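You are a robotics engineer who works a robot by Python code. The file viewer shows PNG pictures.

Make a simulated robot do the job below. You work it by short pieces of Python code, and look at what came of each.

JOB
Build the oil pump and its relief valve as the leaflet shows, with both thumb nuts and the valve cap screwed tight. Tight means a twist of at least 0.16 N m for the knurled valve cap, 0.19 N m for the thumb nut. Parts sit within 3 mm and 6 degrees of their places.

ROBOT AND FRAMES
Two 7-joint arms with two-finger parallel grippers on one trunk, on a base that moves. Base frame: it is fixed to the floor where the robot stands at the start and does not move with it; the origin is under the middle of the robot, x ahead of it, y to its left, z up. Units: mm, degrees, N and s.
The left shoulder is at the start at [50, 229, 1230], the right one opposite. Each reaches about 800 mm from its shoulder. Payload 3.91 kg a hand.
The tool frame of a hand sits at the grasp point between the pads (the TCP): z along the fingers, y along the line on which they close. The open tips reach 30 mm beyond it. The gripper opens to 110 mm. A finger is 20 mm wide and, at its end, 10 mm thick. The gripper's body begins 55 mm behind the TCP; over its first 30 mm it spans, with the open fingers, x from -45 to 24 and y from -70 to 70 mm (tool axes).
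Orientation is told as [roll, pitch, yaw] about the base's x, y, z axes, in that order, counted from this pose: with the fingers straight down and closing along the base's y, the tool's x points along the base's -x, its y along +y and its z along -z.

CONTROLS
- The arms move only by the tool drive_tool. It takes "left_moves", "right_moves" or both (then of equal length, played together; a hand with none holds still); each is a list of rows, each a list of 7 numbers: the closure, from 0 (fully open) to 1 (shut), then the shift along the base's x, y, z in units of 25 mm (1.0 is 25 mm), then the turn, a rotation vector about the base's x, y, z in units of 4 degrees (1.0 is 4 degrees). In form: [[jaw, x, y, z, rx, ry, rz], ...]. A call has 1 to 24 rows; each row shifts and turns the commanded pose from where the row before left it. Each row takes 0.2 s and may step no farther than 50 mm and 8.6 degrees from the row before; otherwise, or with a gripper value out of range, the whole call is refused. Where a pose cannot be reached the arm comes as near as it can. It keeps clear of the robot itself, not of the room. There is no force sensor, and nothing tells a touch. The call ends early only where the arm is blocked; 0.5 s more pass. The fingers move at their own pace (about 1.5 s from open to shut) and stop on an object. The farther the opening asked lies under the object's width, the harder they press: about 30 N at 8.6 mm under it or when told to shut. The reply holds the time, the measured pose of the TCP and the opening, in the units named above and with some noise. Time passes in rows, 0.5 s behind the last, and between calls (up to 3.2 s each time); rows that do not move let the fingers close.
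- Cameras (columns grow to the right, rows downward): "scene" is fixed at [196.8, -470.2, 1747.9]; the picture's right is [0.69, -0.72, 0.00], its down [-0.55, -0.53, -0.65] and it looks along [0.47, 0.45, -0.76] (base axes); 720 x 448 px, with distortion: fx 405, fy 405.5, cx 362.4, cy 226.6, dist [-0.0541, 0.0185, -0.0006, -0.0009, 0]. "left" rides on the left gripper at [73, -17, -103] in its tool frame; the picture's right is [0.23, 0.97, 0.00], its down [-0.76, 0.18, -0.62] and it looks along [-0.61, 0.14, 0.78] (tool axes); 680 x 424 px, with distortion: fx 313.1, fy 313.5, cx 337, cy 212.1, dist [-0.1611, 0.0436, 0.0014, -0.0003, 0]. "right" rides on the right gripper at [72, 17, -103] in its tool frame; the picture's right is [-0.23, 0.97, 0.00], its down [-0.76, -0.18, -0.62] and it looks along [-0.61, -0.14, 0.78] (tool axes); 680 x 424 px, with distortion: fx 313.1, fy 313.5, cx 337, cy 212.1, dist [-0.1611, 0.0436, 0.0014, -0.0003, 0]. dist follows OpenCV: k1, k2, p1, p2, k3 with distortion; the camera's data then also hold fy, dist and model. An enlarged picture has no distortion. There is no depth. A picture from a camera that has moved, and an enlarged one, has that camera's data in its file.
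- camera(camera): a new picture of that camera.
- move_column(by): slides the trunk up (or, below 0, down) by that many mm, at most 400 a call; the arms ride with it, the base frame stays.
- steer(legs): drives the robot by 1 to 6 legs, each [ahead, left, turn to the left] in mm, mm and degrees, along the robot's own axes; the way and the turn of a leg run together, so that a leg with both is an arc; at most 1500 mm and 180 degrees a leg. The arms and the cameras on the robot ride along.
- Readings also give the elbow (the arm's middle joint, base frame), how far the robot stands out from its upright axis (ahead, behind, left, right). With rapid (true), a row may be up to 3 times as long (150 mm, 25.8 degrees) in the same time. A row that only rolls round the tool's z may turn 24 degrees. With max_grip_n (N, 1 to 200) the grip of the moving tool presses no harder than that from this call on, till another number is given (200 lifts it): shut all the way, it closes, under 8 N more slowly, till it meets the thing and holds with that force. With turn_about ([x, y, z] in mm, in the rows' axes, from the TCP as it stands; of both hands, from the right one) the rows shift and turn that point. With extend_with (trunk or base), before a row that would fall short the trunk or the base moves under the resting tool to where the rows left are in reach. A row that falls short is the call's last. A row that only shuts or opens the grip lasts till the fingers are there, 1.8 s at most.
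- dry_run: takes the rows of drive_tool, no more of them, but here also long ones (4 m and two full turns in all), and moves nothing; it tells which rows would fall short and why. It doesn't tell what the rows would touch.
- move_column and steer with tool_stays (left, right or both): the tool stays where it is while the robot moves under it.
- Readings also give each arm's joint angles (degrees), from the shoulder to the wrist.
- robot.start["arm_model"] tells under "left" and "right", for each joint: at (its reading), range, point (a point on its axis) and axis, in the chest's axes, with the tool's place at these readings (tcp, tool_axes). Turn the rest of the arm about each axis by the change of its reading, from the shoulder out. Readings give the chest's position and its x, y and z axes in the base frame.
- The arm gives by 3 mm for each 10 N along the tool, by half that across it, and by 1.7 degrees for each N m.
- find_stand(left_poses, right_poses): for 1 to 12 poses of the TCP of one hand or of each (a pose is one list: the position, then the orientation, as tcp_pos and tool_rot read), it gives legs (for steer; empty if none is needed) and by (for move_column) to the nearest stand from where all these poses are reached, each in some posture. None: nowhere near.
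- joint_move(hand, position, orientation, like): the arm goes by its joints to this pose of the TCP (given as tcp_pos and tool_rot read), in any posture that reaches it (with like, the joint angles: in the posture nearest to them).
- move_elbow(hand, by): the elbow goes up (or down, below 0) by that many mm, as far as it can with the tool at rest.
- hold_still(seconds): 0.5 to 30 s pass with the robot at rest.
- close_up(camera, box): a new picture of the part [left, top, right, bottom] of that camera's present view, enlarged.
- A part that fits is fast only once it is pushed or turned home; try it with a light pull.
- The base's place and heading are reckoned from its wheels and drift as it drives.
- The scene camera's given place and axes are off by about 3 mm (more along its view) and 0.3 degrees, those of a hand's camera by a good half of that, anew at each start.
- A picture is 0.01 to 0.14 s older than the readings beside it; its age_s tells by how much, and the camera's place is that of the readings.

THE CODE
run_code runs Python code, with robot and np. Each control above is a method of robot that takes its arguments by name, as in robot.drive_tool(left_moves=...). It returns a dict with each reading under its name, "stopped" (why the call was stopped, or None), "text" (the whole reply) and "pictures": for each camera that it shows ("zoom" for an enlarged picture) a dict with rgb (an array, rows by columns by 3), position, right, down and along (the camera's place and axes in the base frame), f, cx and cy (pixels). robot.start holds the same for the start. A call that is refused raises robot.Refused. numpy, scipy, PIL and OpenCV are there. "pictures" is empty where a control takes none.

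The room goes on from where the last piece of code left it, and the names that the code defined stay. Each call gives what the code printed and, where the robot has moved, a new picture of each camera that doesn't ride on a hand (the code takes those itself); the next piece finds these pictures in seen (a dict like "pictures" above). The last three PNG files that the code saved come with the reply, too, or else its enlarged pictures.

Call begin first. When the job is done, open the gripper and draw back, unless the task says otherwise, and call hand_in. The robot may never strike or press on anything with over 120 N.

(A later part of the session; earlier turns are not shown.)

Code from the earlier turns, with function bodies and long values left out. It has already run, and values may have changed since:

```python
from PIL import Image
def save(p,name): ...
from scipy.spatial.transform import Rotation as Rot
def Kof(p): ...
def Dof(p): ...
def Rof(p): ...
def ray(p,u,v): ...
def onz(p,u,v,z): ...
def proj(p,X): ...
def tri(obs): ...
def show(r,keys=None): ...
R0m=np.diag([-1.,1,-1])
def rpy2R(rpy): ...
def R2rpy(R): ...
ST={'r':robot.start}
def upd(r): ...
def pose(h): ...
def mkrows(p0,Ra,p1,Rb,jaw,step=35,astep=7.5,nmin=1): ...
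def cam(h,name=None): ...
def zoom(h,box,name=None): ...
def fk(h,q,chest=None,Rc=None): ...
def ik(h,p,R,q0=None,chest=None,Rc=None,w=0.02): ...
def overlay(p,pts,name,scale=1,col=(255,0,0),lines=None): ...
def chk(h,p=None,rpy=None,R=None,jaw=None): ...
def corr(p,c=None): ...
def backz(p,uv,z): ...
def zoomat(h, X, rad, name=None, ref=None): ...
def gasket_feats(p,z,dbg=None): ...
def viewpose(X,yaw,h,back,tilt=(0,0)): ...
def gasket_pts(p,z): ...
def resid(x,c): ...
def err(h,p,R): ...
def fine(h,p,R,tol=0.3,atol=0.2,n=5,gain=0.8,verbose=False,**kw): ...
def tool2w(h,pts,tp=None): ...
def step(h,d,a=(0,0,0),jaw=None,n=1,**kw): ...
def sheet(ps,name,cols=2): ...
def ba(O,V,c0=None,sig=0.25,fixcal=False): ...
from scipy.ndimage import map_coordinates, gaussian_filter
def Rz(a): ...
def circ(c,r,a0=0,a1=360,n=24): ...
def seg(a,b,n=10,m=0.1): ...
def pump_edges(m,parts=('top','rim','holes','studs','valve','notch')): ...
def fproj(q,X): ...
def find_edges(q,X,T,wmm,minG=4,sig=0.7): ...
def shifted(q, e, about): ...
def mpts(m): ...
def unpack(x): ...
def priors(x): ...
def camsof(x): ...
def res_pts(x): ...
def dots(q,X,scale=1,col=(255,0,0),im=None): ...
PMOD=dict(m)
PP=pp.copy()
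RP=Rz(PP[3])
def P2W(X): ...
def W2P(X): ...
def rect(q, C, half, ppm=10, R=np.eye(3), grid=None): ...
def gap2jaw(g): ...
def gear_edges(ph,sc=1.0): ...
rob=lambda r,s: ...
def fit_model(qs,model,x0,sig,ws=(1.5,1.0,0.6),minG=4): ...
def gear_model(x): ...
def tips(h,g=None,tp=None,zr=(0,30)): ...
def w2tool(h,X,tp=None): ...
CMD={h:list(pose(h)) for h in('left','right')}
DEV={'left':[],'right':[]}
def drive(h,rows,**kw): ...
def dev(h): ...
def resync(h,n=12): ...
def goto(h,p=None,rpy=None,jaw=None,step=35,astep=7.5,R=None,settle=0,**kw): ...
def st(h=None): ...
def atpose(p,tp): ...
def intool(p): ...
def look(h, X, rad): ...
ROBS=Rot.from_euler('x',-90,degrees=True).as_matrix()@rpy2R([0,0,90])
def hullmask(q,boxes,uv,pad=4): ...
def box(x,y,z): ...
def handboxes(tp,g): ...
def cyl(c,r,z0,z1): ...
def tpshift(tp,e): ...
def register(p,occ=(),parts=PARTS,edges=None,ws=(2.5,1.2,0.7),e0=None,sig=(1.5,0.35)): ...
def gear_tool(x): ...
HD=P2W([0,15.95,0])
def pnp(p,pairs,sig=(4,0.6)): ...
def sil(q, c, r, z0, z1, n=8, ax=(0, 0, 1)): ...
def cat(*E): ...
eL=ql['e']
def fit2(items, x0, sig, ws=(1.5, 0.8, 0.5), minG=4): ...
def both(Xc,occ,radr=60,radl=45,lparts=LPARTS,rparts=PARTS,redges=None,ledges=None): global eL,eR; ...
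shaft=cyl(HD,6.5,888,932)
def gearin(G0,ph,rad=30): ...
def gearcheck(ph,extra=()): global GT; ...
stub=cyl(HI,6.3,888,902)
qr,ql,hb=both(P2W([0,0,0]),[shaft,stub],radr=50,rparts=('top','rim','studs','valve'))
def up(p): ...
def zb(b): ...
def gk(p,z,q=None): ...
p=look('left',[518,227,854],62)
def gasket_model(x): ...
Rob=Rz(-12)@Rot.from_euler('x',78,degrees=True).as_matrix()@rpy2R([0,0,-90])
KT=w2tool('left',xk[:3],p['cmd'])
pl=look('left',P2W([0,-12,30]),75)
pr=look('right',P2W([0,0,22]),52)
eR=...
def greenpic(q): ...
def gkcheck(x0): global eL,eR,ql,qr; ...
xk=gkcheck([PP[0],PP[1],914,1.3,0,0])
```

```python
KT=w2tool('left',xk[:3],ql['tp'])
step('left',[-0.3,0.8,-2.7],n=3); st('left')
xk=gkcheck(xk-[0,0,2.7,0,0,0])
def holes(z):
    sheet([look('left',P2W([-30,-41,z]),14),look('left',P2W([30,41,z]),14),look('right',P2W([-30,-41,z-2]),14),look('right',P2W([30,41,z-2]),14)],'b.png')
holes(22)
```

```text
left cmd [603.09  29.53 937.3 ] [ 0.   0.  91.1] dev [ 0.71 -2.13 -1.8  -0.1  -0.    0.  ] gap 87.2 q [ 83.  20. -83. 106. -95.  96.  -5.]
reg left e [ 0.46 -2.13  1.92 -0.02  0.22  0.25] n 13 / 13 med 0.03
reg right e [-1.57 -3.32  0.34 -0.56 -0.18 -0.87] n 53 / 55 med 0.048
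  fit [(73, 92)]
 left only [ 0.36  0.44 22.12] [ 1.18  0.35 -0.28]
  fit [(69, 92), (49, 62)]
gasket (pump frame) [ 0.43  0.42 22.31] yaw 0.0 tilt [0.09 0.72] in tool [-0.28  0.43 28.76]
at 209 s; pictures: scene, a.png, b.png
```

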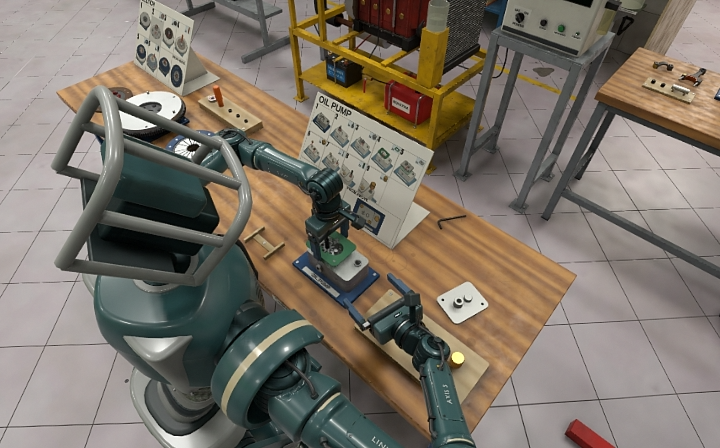

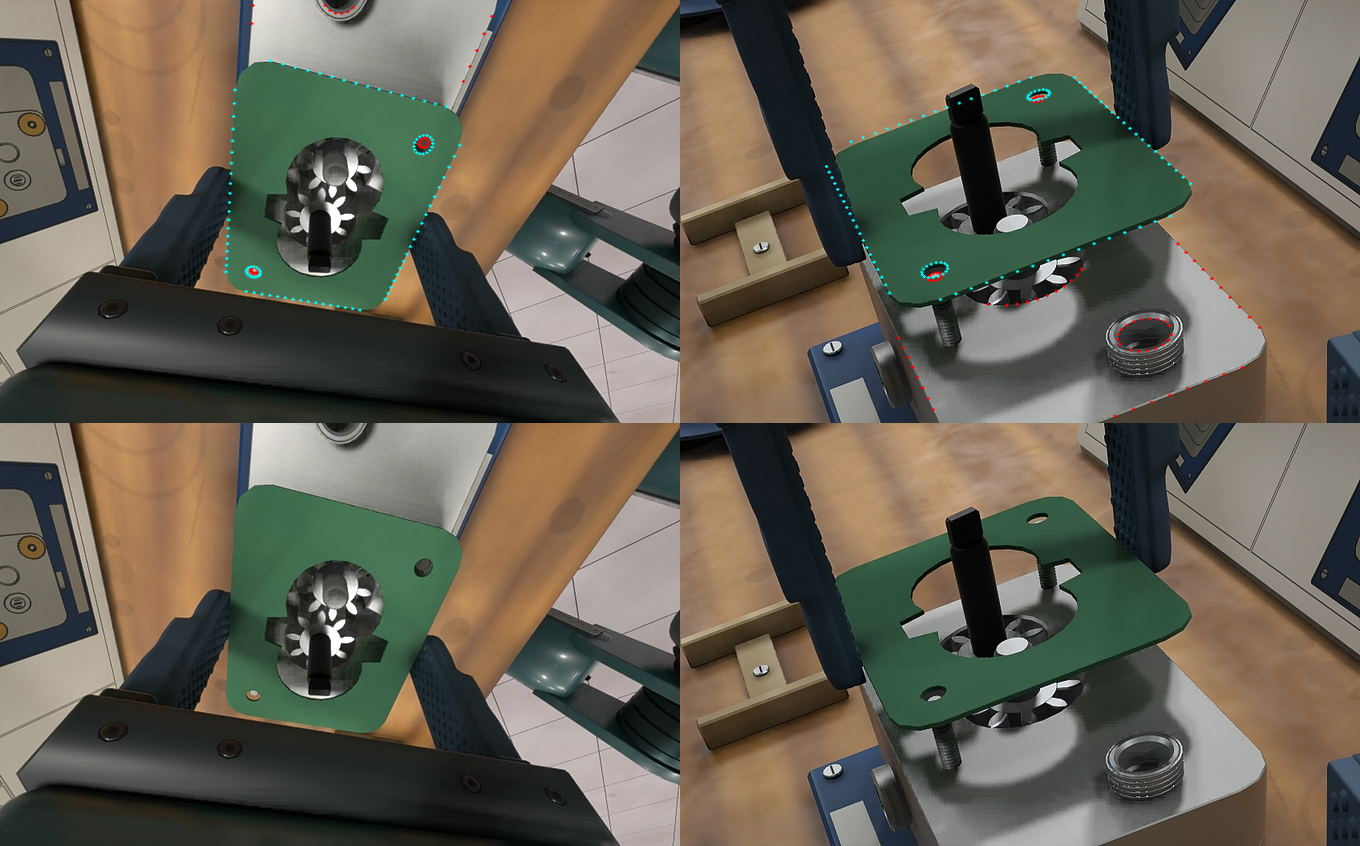

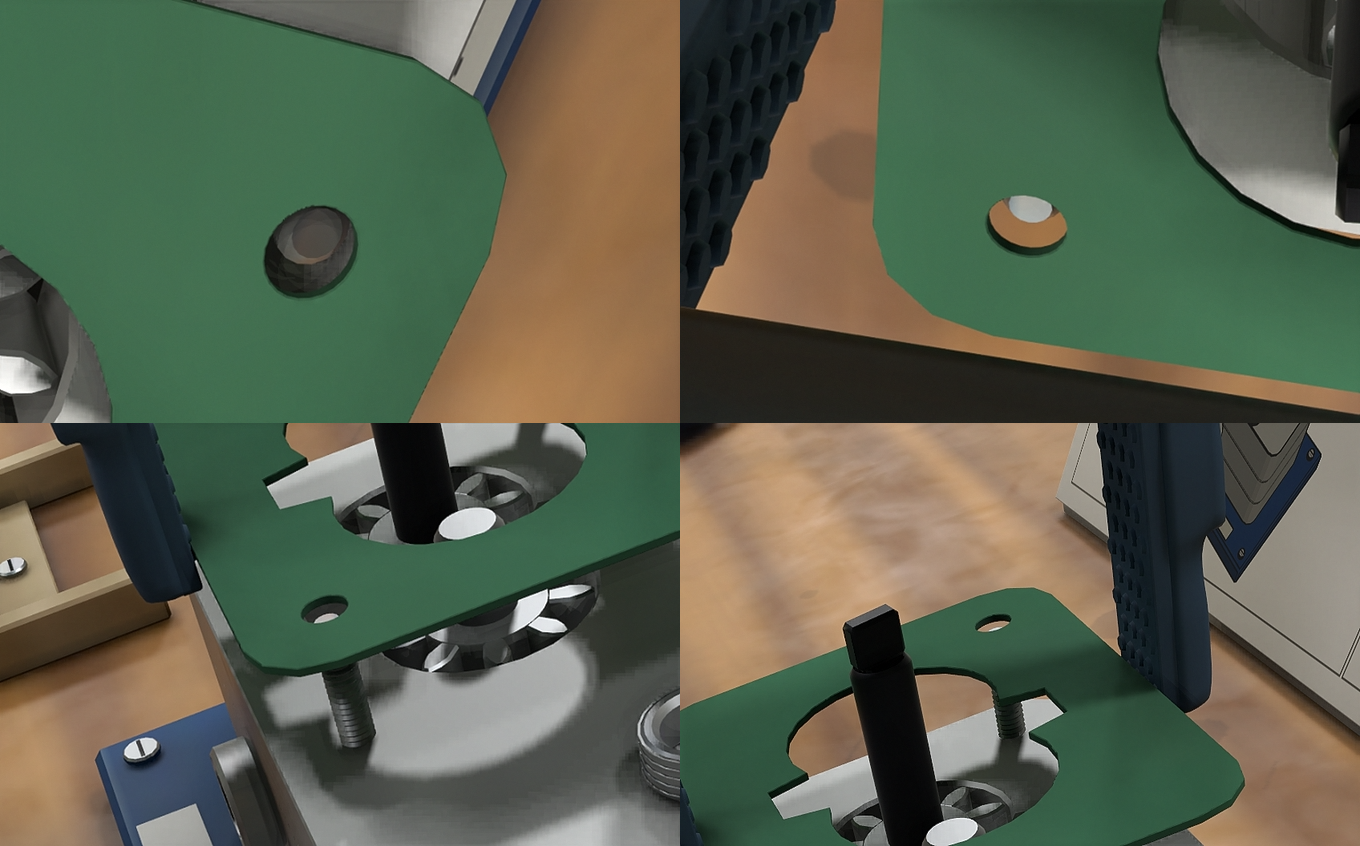

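```python
step('left',[-0.35,-0.4,-5],n=5); st('left')
xk=gkcheck(xk-[0,0,5,0,0,0]); holes(19)
```

```text
left cmd [602.74  29.13 932.3 ] [ 0.   0.  91.1] dev [ 1.86 -1.73 -1.7  -0.1  -0.    0.  ] gap 87.2 q [ 82.  20. -83. 106. -96.  96.  -5.]
reg left e [-0.16 -2.35  2.21 -0.02  0.13  0.26] n 12 / 14 med 0.045
reg right e [-1.65 -3.31  0.58 -0.63 -0.16 -0.89] n 40 / 41 med 0.039
  fit [(80, 92)]
 left only [-0.66 -0.22 17.6 ] [ 1.17  0.19 -0.86]
  fit [(68, 85), (46, 57)]
gasket (pump frame) [-0.52 -0.17 17.77] yaw -0.01 tilt [-0.05  0.53] in tool [-0.28  0.43 28.58]
at 210 s; pictures: scene, a.png, b.png
```

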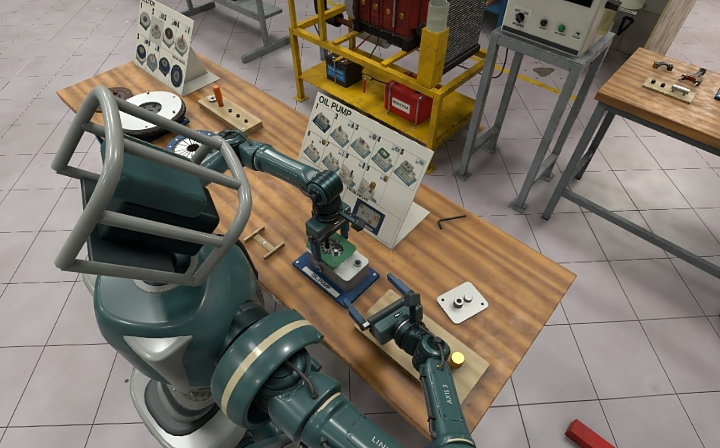

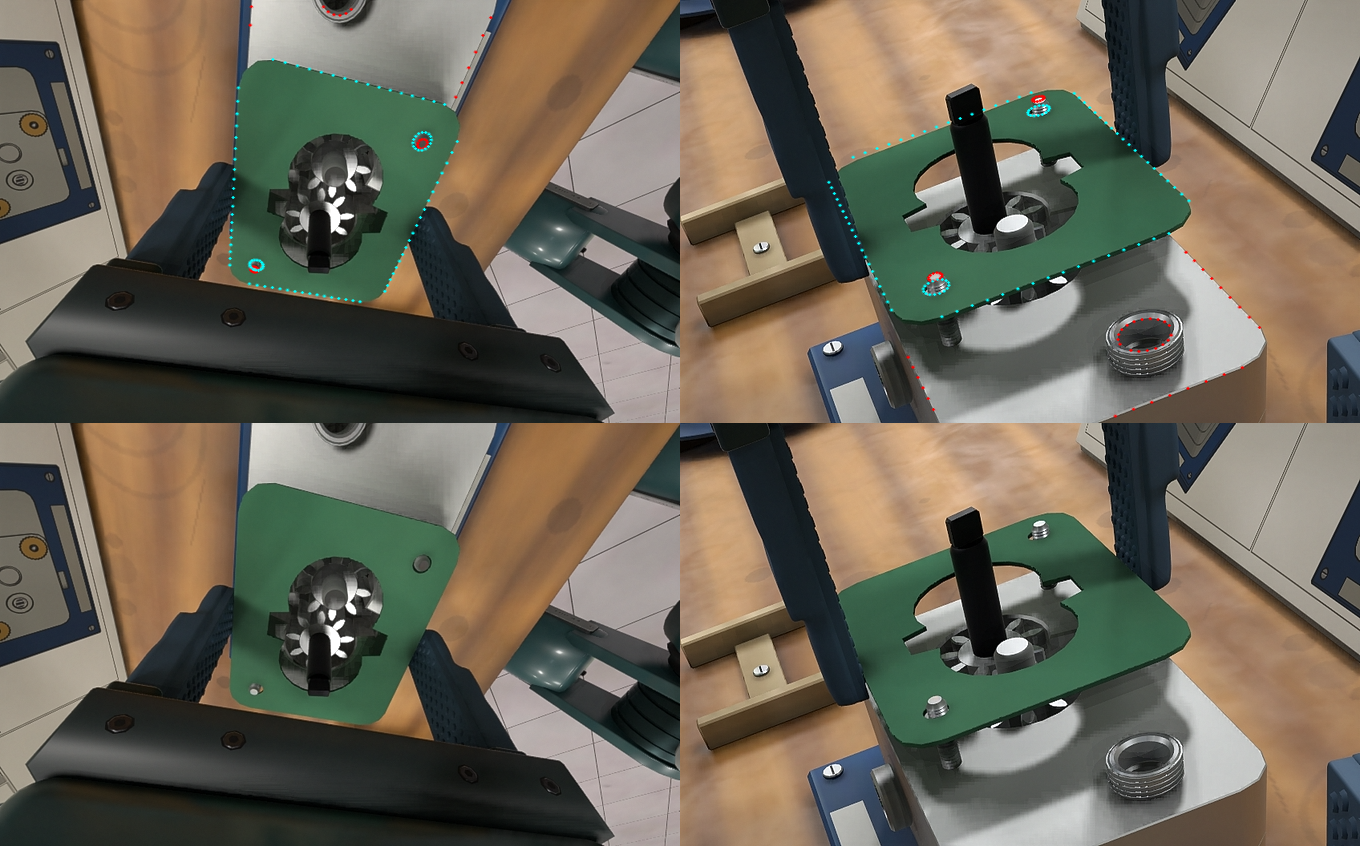

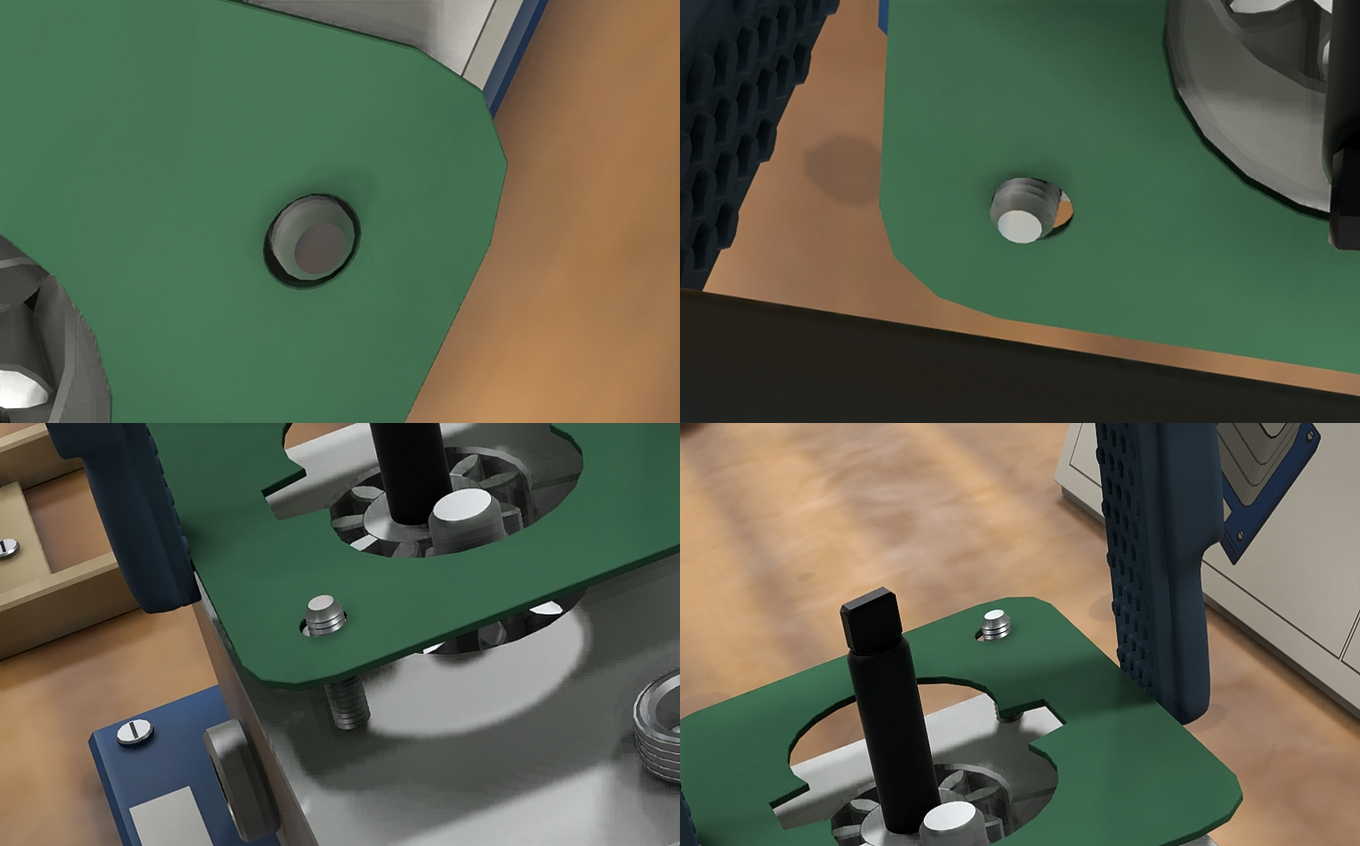

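```python
step('left',[0.4,0.1,-8],n=5); step('left',[0,0,-7],n=5); st('left')
a=look('right',P2W([0,-8,5]),50)
step('left',[0,0,0],jaw=0.0); step('left',[0,0,0],n=2); st('left')
b=look('right',P2W([0,-8,5]),50)
goto('left',[602.5,10,985],step=12) if 0 else step('left',[0,0,65],n=6)
c1=look('right',P2W([0,-8,5]),50); d1=look('left',P2W([0,-10,2]),65)
sheet([a,b,c1,d1],'a.png')
```

```text
left cmd [603.14  29.23 917.3 ] [ 0.   0.  91.1] dev [ 0.86 -0.43  3.5  -0.    0.    0.1 ] gap 87.2 q [ 81.  20. -84. 106. -97.  95.  -5.]
left cmd [603.14  29.23 917.3 ] [ 0.   0.  91.1] dev [-0.44 -2.73 -2.5  -0.    0.    0.1 ] gap 110.3 q [ 81.  20. -85. 106. -98.  94.  -5.]
at 216 s; pictures: scene, a.png
```

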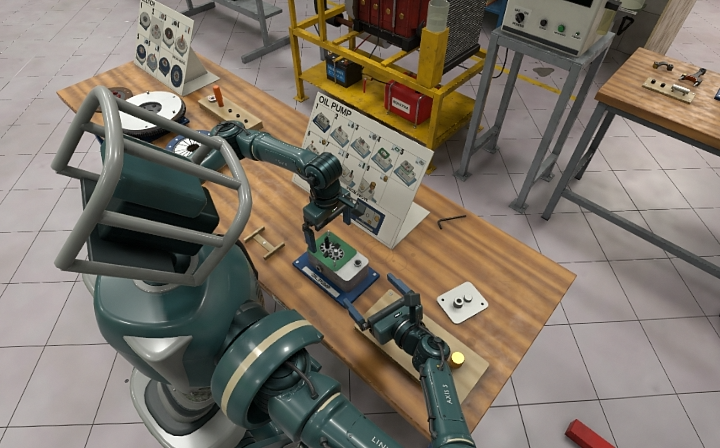

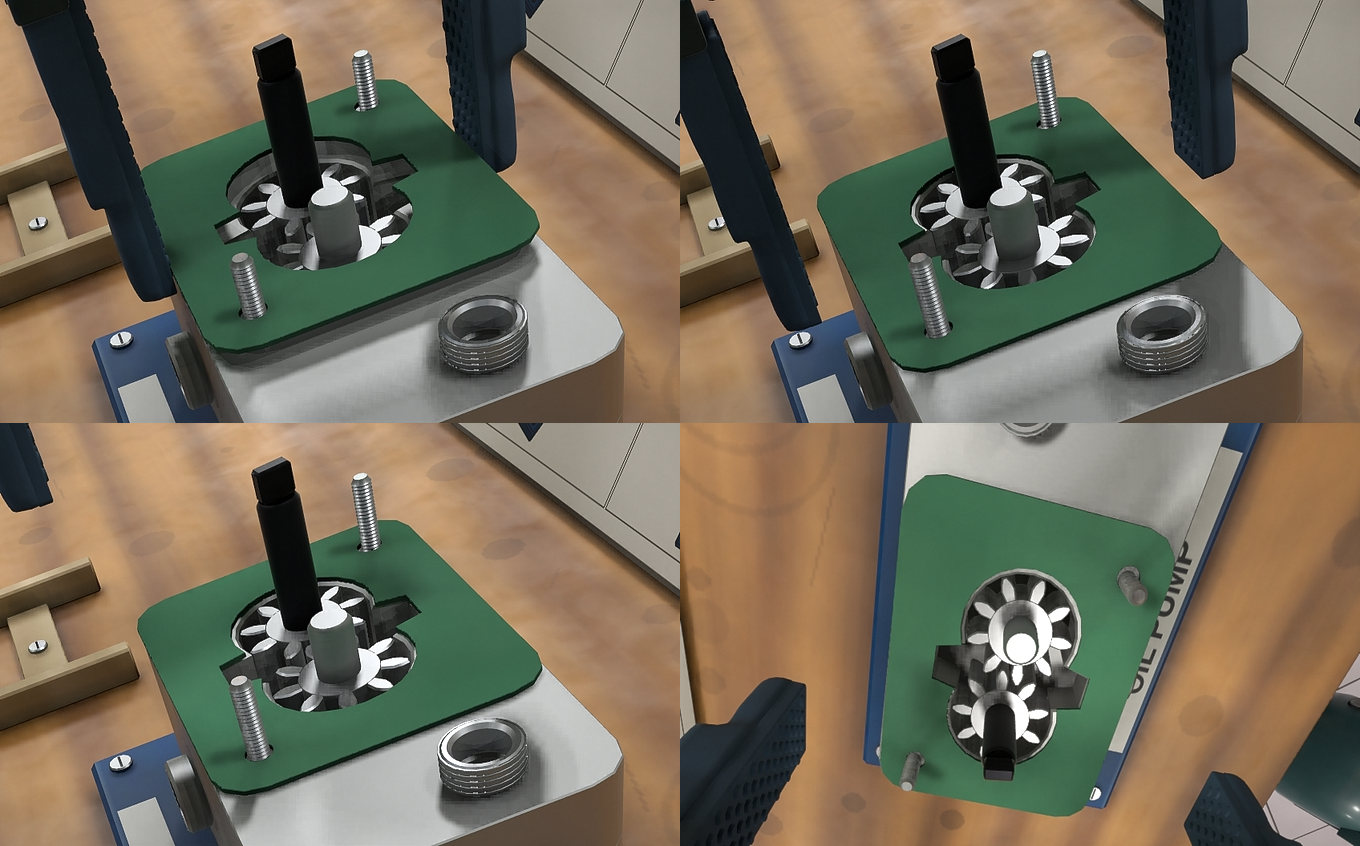

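```python
goto('left',[560,220,1020]); goto('left',[585,230,1000],R=ROBS); goto('left',[585,180,930],step=20,settle=1); st('left')
goto('right',[570,-210,1030]); goto('right',[640,-260,1020],[0,0,-80]); 
CV=[];CC=np.array([752,-297,830.])
for yaw,h,back,tilt in [(-90,95,20,(0,-10)),(-17,85,20,(0,0))]:
    P,R=viewpose(CC,yaw,h,back,tilt); goto('right',P,R=R,step=25,settle=1); st('right'); CV.append(look('right',CC,62))
sheet(CV,'a.png')
```

```text
left cmd [585. 180. 930.] [-90.  90.   0.] dev [-0.3  -0.8  -2.6   0.12 -0.27  0.1 ] gap 110.3 q [  48.   69.  -76.  104.   -7.   57. -116.]
right cmd [ 752.   -260.81  920.08] [ -0. -10. -90.] dev [ 1.   -1.89  1.72 -0.2  -0.29 -0.35] gap 109.5 q [  99.   41. -108.   83.  -89.   86.  -47.]
right cmd [ 732.87 -291.15  915.  ] [  0.   0. -17.] dev [-0.37 -1.45  0.9   0.1  -0.35 -0.3 ] gap 109.5 q [  95.   52. -102.   88.  -86.   81. -126.]
at 231 s; pictures: scene, a.png
```

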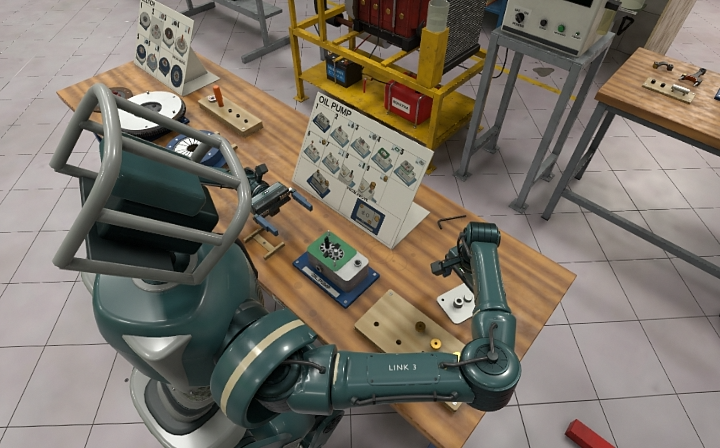

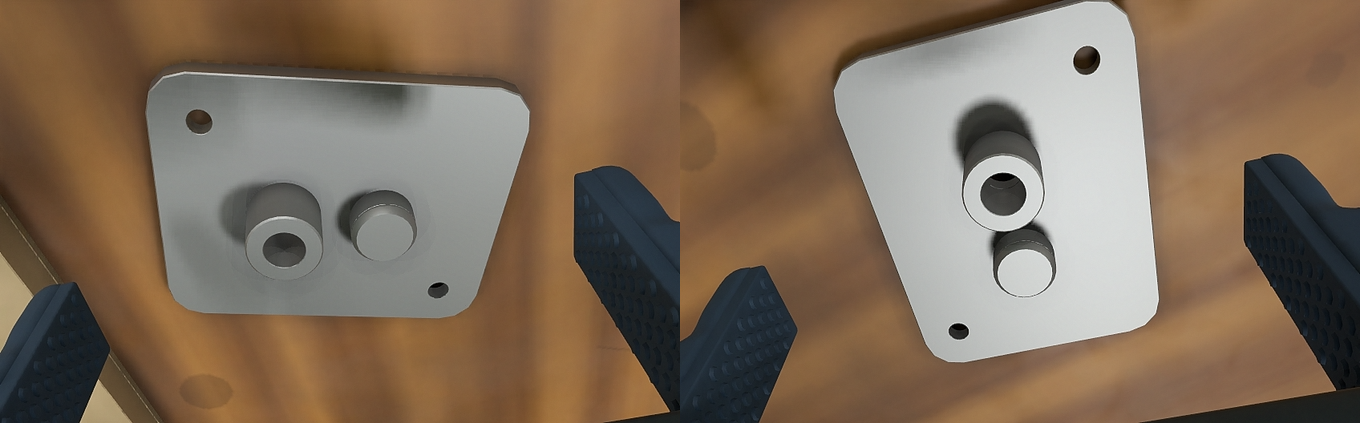

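```python
print('mean dev right',np.mean(DEV['right'][-30:],0))
BIAS={'right':np.array([0.1,-1.2,0.6,0,-0.25,-0.3])}
def nom(p): return atpose(p,tpshift(p['cmd'],BIAS['right']))
CQ=[nom(p) for p in CV]
for n,(a,b) in dict(hB=((199,122),(407,60)),hA=((438,290),(279,331)),boss=((284,250),(323,194)),blind=((384,238),(345,272))).items():
    print(n,tri([(CQ[0],*a),(CQ[1],*b)]))
CM=dict(hx=43.6,hy=55.6,rh=3.7,bz=19,bri=6.6,bro=11.6,lz=12,lr=8.7)
def cover_local(m,which=('out','holes','boss','blind')):
    E=[]
    if 'out' in which: E+=[seg([s*m['hx'],-45,0],[s*m['hx'],45,0],20,0.02) for s in(-1,1)]+[seg([-33,s*m['hy'],0],[33,s*m['hy'],0],16,0.02) for s in(-1,1)]
    if 'holes' in which: E+=[circ([s*30,s*41,0],m['rh'],n=16) for s in(-1,1)]
    if 'boss' in which: E+=[circ([0,16,m['bz']],m['bri'],n=20),circ([0,16,m['bz']],m['bro'],n=28)]
    if 'blind' in which: E+=[circ([0,-16,m['lz']],m['lr'],n=24)]
    return cat(*E)
def place(E,x):
    Rm=Rot.from_euler('z',x[3],degrees=True).as_matrix(); 
    if len(x)>5: Rm=Rot.from_rotvec([x[4],x[5],0],degrees=True).as_matrix()@Rm
    return E[0]@Rm.T+x[:3],E[1]@Rm.T
```

```text
mean dev right [ 0.18 -1.64  0.84  0.04 -0.17 -0.39]
hB (array([ 721.03, -257.68,  824.8 ]), [0.2154520837079039, 0.2154520837079837])
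hA (array([ 781.45, -339.15,  824.39]), [0.1941982231457477, 0.19419822314573307])
boss (array([ 736.04, -293.75,  843.46]), [0.23293030897283343, 0.2329303089727856])
blind (array([ 766.11, -303.02,  835.55]), [0.04103275791915813, 0.041032757919192295])
at 231 s; pictures: none, as the robot has not moved
```

```python
BIAS['right']=np.array([0.2,-1.6,0.8,0,-0.2,-0.35]); CQ=[nom(p) for p in CV]
kk=list(CM)
def cm_model(x): return place(cover_local(dict(zip(kk,x[4:]))),x[:4])
CM['lz']=11
x=fit2([(q,cm_model,[]) for q in CQ],[751.2,-298.6,824.8,72.7]+list(CM.values()),[2]*4+[0.6]*8,ws=(1.2,0.8,0.5)); CM=dict(zip(kk,x[4:])); print(x[:4],{k:round(float(v),2) for k,v in CM.items()})
xc=x[:4].copy(); COV=cover_local(CM)
def cover_model(x): return place(COV,x)
Rc=rpy2R([0,0.2,xc[3]-90+0.35]); 
goto('right',[xc[0]-0.2,xc[1]+1.6,880],R=Rc,step=12,jaw=gap2jaw(104)); goto('right',[xc[0]-0.2,xc[1]+1.6,856],step=6,settle=1); st('right')
p=look('right',xc[:3],68); q=nom(p); x=fit2([(q,cover_model,handboxes(q['tcp'],104))],xc,[2,2,2,2],ws=(1.5,0.8,0.5))
tp=tpshift(p['cmd'],BIAS['right']); print(x,'in tool',w2tool('right',x[:3],tp))
Image.fromarray(dots(q,tips('right',tp=tp),2,(0,255,0),dots(q,cover_model(x)[0],2))).save('a.png')
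```

```text
fit [(78, 132), (173, 175)]
[ 751.49 -299.24  823.99   72.61] {'hx': 43.7, 'hy': 55.44, 'rh': 3.71, 'bz': 19.51, 'bri': 6.55, 'bro': 11.43, 'lz': 11.0, 'lr': 8.92}
right cmd [ 751.29 -297.64  856.  ] [  0.     0.2  -17.04] dev [ 1.11 -1.86  1.5   0.07 -0.44 -0.26] gap 103.4 q [  88.   48. -103.   80.  -88.   75. -130.]
  fit [(158, 164)]
[ 750.89 -299.39  824.25   72.71] in tool [ 0.52 -0.36 32.55]
at 233 s; pictures: scene, a.png
```

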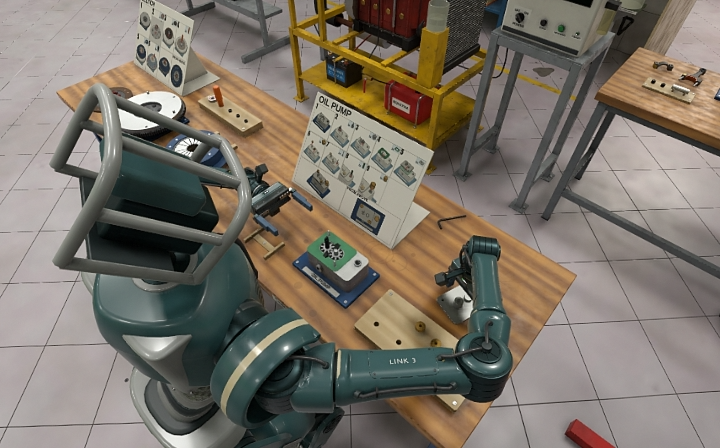

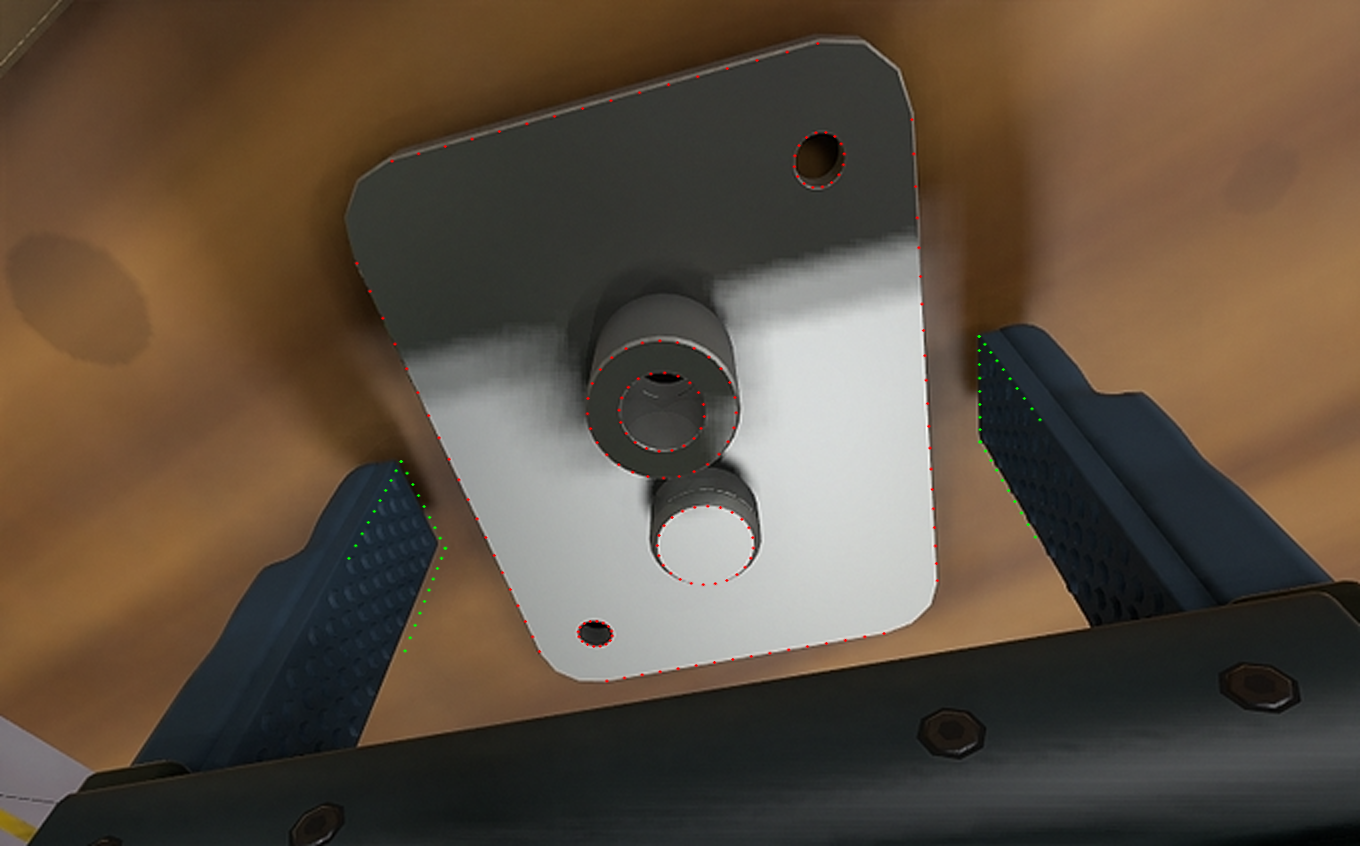

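```python
def covertool(x0,g):
    p=look('right',tool2w('right',x0,CMD['right'])[0],68); q=intool(p)
    def mod(x):
        X,T=place(COV,np.r_[0,0,0,x[3:]]); return X@R0m+x[:3],T@R0m
    x=fit2([(q,mod,handboxes((np.zeros(3),np.eye(3)),g))],np.r_[x0,90,0,0],[2,2,2,2,1,1],ws=(1.5,0.8,0.5)); print('cover in tool',x); return x,dots(q,mod(x)[0])
step('right',[0,0,-6.5],n=4); st('right'); xt,a=covertool([0.5,-0.4,26],103.4)
step('right',[0,0,0],jaw=1.0,max_grip_n=30); step('right',[0,0,0],n=2); st('right')
step('right',[0,0,20],n=5); st('right'); xt,b=covertool(xt[:3],87); sheet([a,b],'a.png')
```

```text
right cmd [ 751.29 -297.64  849.5 ] [  0.     0.2  -17.04] dev [ 0.51 -0.76  0.5   0.1  -0.35 -0.26] gap 103.4 q [  88.   48. -104.   79.  -89.   74. -130.]
  fit [(140, 148)]
cover in tool [ 0.26 -0.25 26.06 90.11 -0.27  0.17]
right cmd [ 751.29 -297.64  849.5 ] [  0.     0.2  -17.04] dev [ 0.51 -0.76  0.5   0.1  -0.35 -0.26] gap 87.5 q [  88.   48. -104.   79.  -89.   74. -130.]
right cmd [ 751.29 -297.64  869.5 ] [  0.     0.2  -17.04] dev [ 0.71 -1.06  0.6   0.1  -0.35 -0.36] gap 87.5 q [  90.   49. -103.   80.  -88.   77. -130.]
  fit [(127, 138)]
cover in tool [ 0.28 -0.56 25.22 90.01 -0.21  0.34]
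at 237 s; pictures: scene, a.png
```

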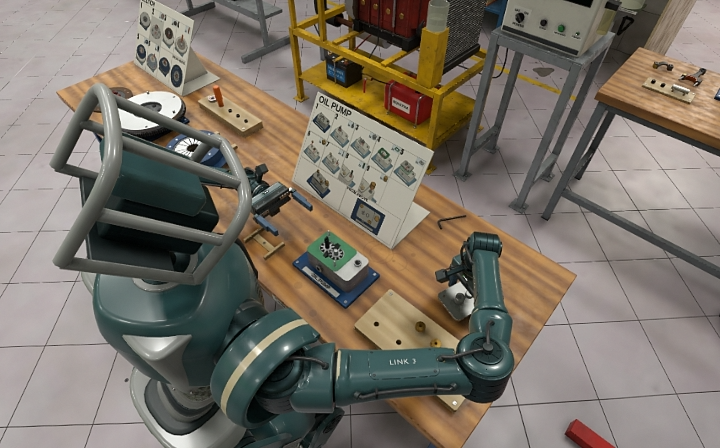

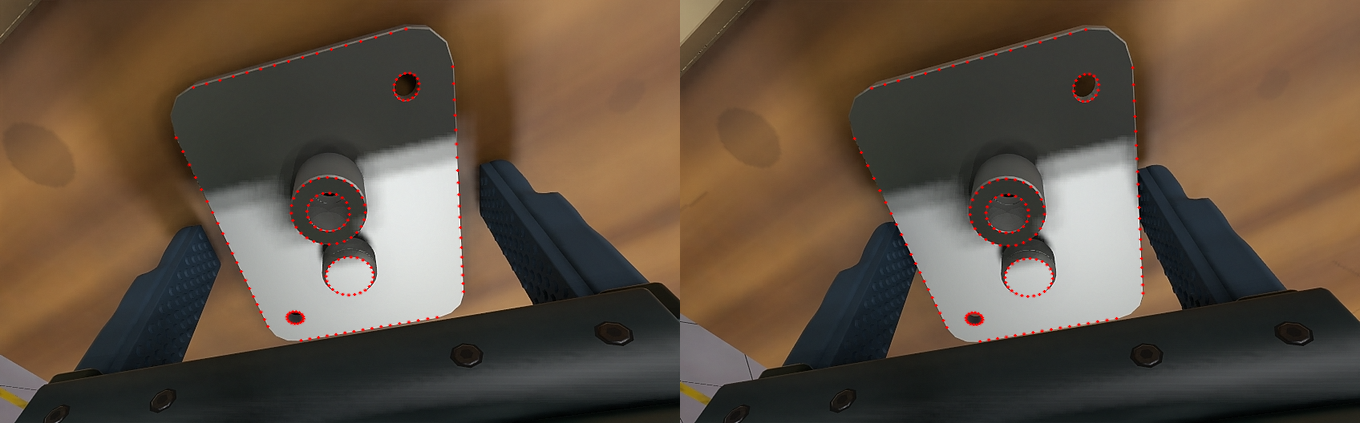

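```python
CT=xt.copy()
def rear_edges():
    m=PMOD; return cat(*[seg([s*m['hw'],m['y0']+10,0],[s*m['hw'],-60,0],12,0.02) for s in(-1,1)],seg([-m['hw']+10,m['y0'],0],[m['hw']-10,m['y0'],0],16,0.02),pump_edges(m,('valve',)))
def geartops():
    a=gear_edges(-0.95);b=gear_edges(19.6); return cat((a[0]+[0,16.25,-0.5],a[1]),(b[0]+[0,-16.2,-0.5],b[1]))
E1=cat(rear_edges(),pump_edges(PMOD,('studs',)),geartops())
qc1=register(c1,[shaft,stub],edges=E1,e0=eR,ws=(1.5,0.8,0.5),sig=(3,0.5))
qd1=register(d1,[shaft,stub],edges=E1,e0=[0,-2,2.5,0,0.2,0.25],ws=(2,0.8,0.5),sig=(3,0.5))
xk=fit2([(qc1,gasket_model,[shaft]),(qd1,gasket_model,[shaft])],[PP[0],PP[1],890,1.3,0,0],[1,1,1,1,0.3,0.3],ws=(1,0.6,0.4)); print(W2P(xk[:3]),xk[3]-PP[3],xk[4:])
pl=look('left',P2W([0,0,14]),50)
gE=gasket_model(xk); gE=(W2P(gE[0])[:72],(gE[1]@RP)[:72])
ql=register(pl,[shaft,stub],edges=cat(E1,gE),e0=[-0.2,2.6,-3.5,-0.15,0.35,-0.1],ws=(1.5,0.8,0.5),sig=(4,0.6)); eL=ql['e']
def shaft_model(q): return lambda x: cat(*[sil(q,x[:2]+x[2:4]*t/30,6,888.2+t,888.2+t+1,2) for t in range(4,33,3)])
xs=fit2([(q,shaft_model(q),[]) for q in (ql,qc1)],np.r_[HD[:2],0,0],[1,1,1,1],ws=(1,0.5)); print('shaft foot',W2P(np.r_[xs[:2],888]),'lean over 30 mm',xs[2:])
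sheet([dots(q,np.vstack([gasket_model(xk)[0],shaft_model(q)(xs)[0]]),1,(0,255,255),dots(q,q['used'])) for q in(qc1,qd1,ql)],'a.png')
```

```text
reg right e [-0.72 -4.54 -0.06 -0.15  0.11 -0.6 ] n 190 / 228 med 0.069
reg left e [ 0.13 -1.61  1.68 -0.34  0.27  0.52] n 255 / 278 med 0.091
  fit [(93, 95), (78, 97)]
[-0.33 -0.82  1.58] 0.518511443488165 [-0.08  0.17]
reg left e [-0.57  1.23 -3.09  0.23  0.24  0.11] n 188 / 265 med 0.116
  fit [(36, 40), (36, 40)]
shaft foot [-0.05 15.87 -0.16] lean over 30 mm [0.04 0.21]
at 237 s; pictures: a.png
```

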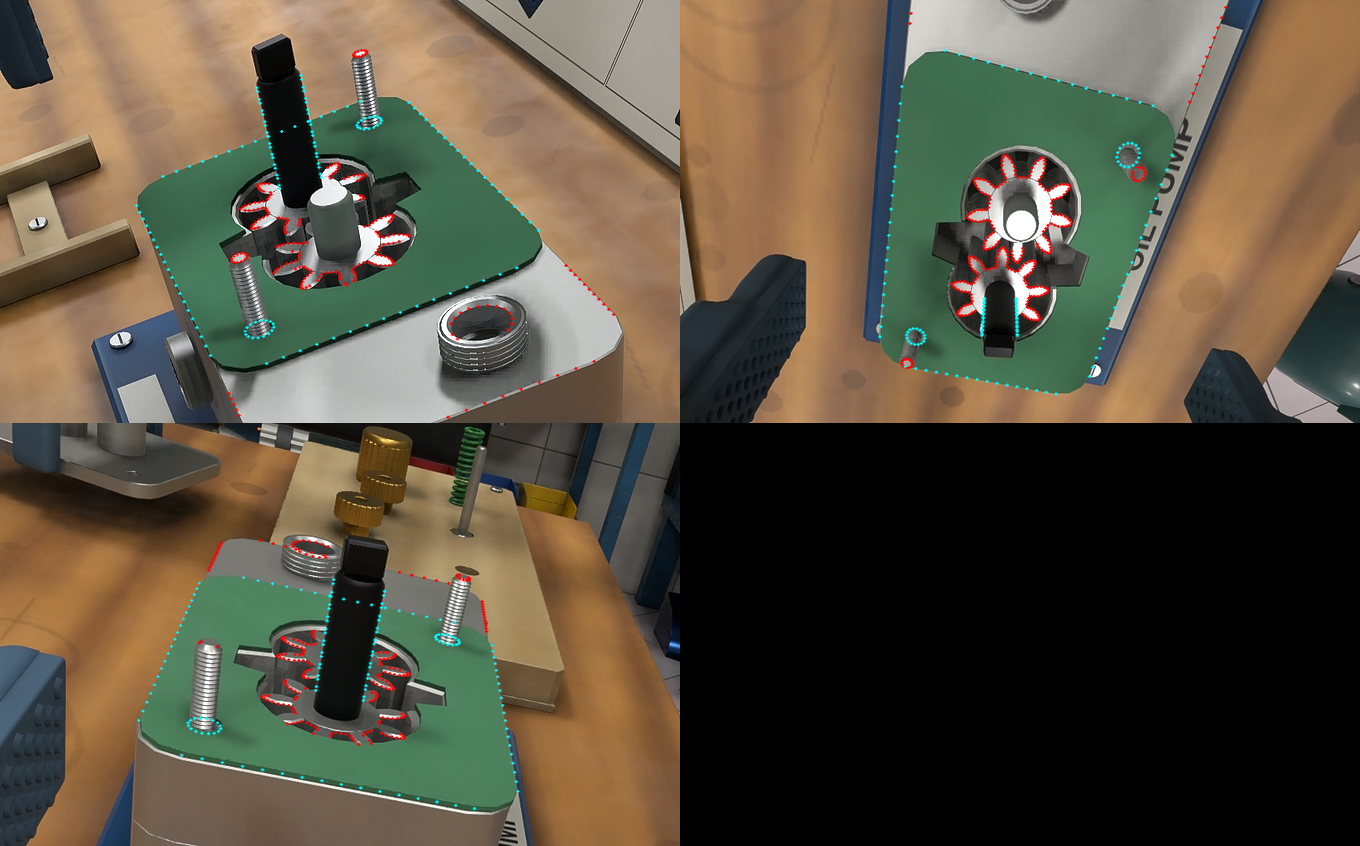

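```python
Rcp=Rot.from_rotvec([0.15,0.27,0],degrees=True).as_matrix()@rpy2R([0,0,-88.25])
goto('right',[751,-297,985],step=15); goto('right',[615,-190,990],R=Rcp,step=18,astep=5); goto('right',[PP[0]+0.86,PP[1]+1.6,990],step=18); goto('right',[PP[0]+0.86,PP[1]+1.6,965],step=6,settle=1); st('right')
eR=np.array([-0.3,-1.9,0.6,-0.15,-0.27,-0.47])
E2=cat(E1,gE)
def covercheck(zc=25):
    global eL,ql
    xt,im=covertool(CT[:3],87.5); tp=tpshift(CMD['right'],eR); c0=tool2w('right',xt[:3],tp)[0]
    pl=look('left',P2W([0,5,zc]),55); cocc=[box((-46,46),(-58,58),(-6,1))+c0,cyl(c0+[0,16,0],12.5,c0[2],c0[2]+20),cyl(c0+[0,-16,0],10.5,c0[2],c0[2]+12)]; hb=handboxes(tp,87.5)
    ql=register(pl,[shaft,stub]+cocc+hb,edges=E2,e0=eL,ws=(1.0,0.7,0.5),sig=(4,0.6)); eL=ql['e']
    x=fit2([(ql,cover_model,hb)],np.r_[c0,1.28,0,0],[1,1,1,0.5,0.3,0.3],ws=(1.5,0.8,0.5))
    print('cover by left',W2P(x[:3]),round(x[3]-PP[3],2),x[4:],' by right arm',W2P(c0))
    sheet([dots(ql,cover_model(x)[0],1,(0,255,255),dots(ql,ql['used'])),im,ql,look('right',c0+[0,22,10],30)],'a.png'); return x
x=covercheck()
```

```text
right cmd [603.45  28.83 965.  ] [ -0.27   0.16 -88.25] dev [ 0.55 -2.53  1.1   0.15 -0.26 -0.45] gap 87.5 q [102.  13. -98. 101. -80.  83.  -4.]
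  fit [(124, 140)]
cover in tool [ 0.54 -0.6  25.27 89.94 -0.3   0.09]
reg left e [-0.7   2.94 -3.76 -0.05  0.29  0.15] n 213 / 249 med 0.086
  fit [(108, 124)]
cover by left [ 0.82 -0.7  51.98] 0.11 [-0.09  0.06]  by right arm [-0.05  0.23 52.17]
at 247 s; pictures: scene, a.png
```

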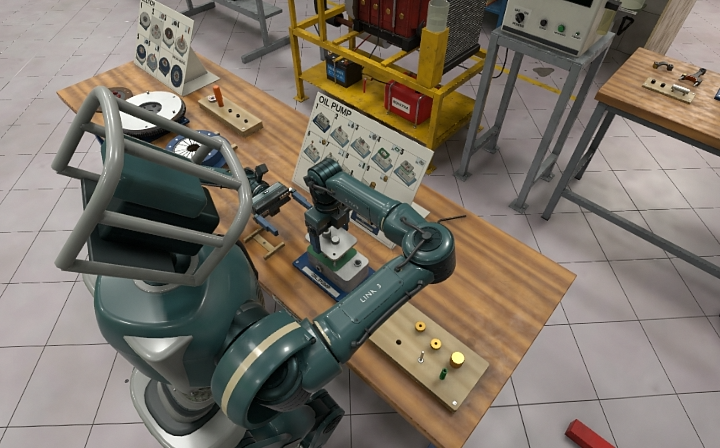

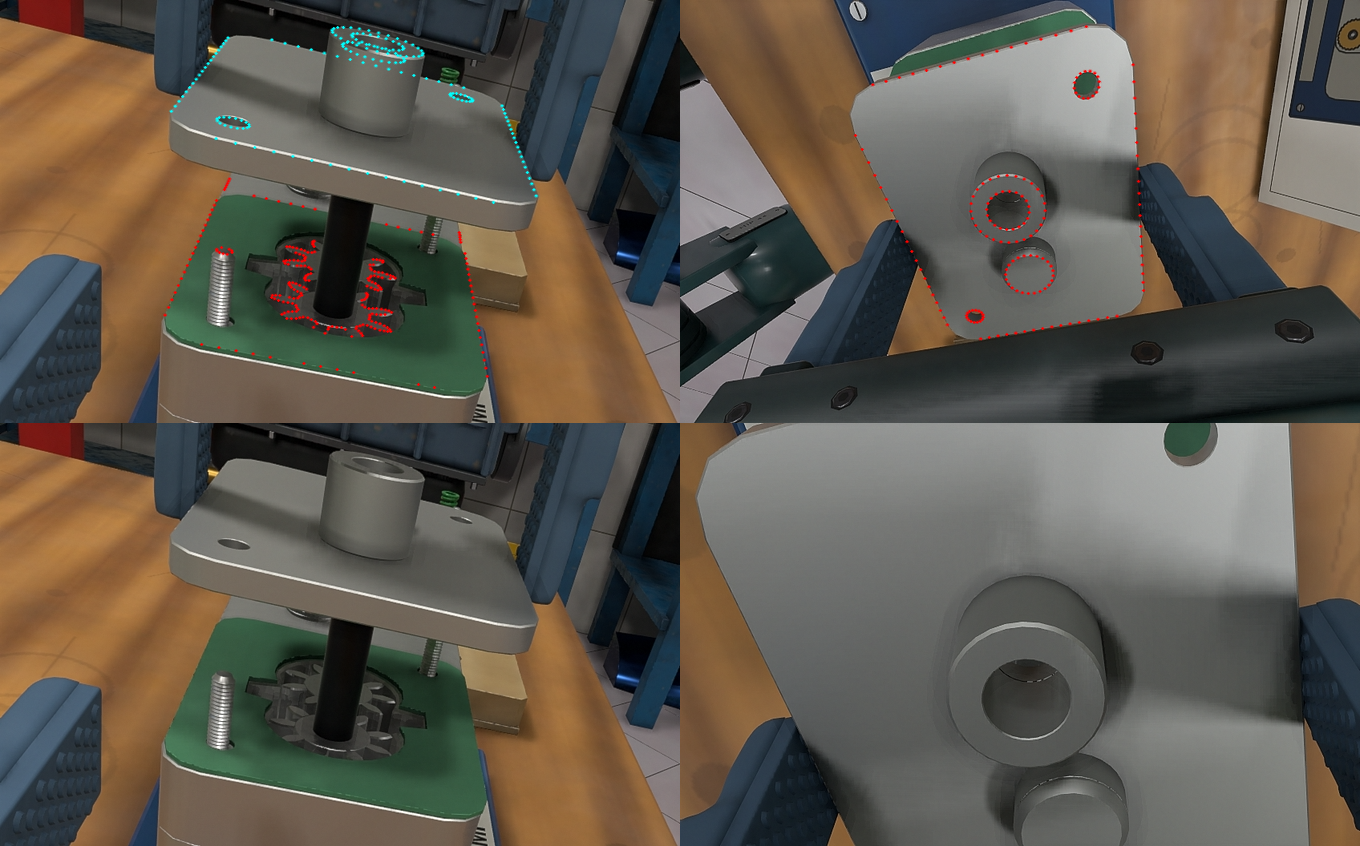

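```python
step('right',[-0.8,0.7,-1.5],n=2); st('right')
def ycheck(x):
    # right view: the gasket's near edge against the cover's pose in the hand
    p=look('right',P2W([0,50,20]),45); 
    Rt=tpshift(CMD['right'],eR)[1]; tp=(x[:3]-Rt@np.array([0.45,-0.6,25.25]),Rt); q=atpose(p,tp)
    X,T=place(seg([-30,56,0],[30,56,0],20,0),xk); uv,n,ok=find_edges(greenpic(q),X,T,1.5)
    Wp=backz(q,uv[ok],xk[2]); dy=np.median((Wp-X[ok])@RP[:,1]); print('near edge seen off by',round(dy,2),'-> cover y',round(W2P(x[:3])[1]-dy,2),ok.sum())
    Image.fromarray(dots(q,X)).save('b.png')
x=covercheck(); ycheck(x)
```

```text
right cmd [602.65  29.53 963.5 ] [ -0.27   0.16 -88.25] dev [ 0.65 -2.63  0.3  -0.05 -0.27 -0.35] gap 87.5 q [102.  13. -98. 101. -80.  82.  -4.]
  fit [(115, 139)]
cover in tool [ 0.37 -0.64 25.42 89.93 -0.33  0.19]
reg left e [-0.75  3.07 -3.71 -0.05  0.29  0.18] n 212 / 247 med 0.075
  fit [(110, 125)]
cover by left [ 0.03  0.21 50.87] 0.11 [-0.12  0.06]  by right arm [-0.87  0.78 50.52]
near edge seen off by 0.39 -> cover y -0.17 20
at 248 s; pictures: scene, a.png, b.png
```

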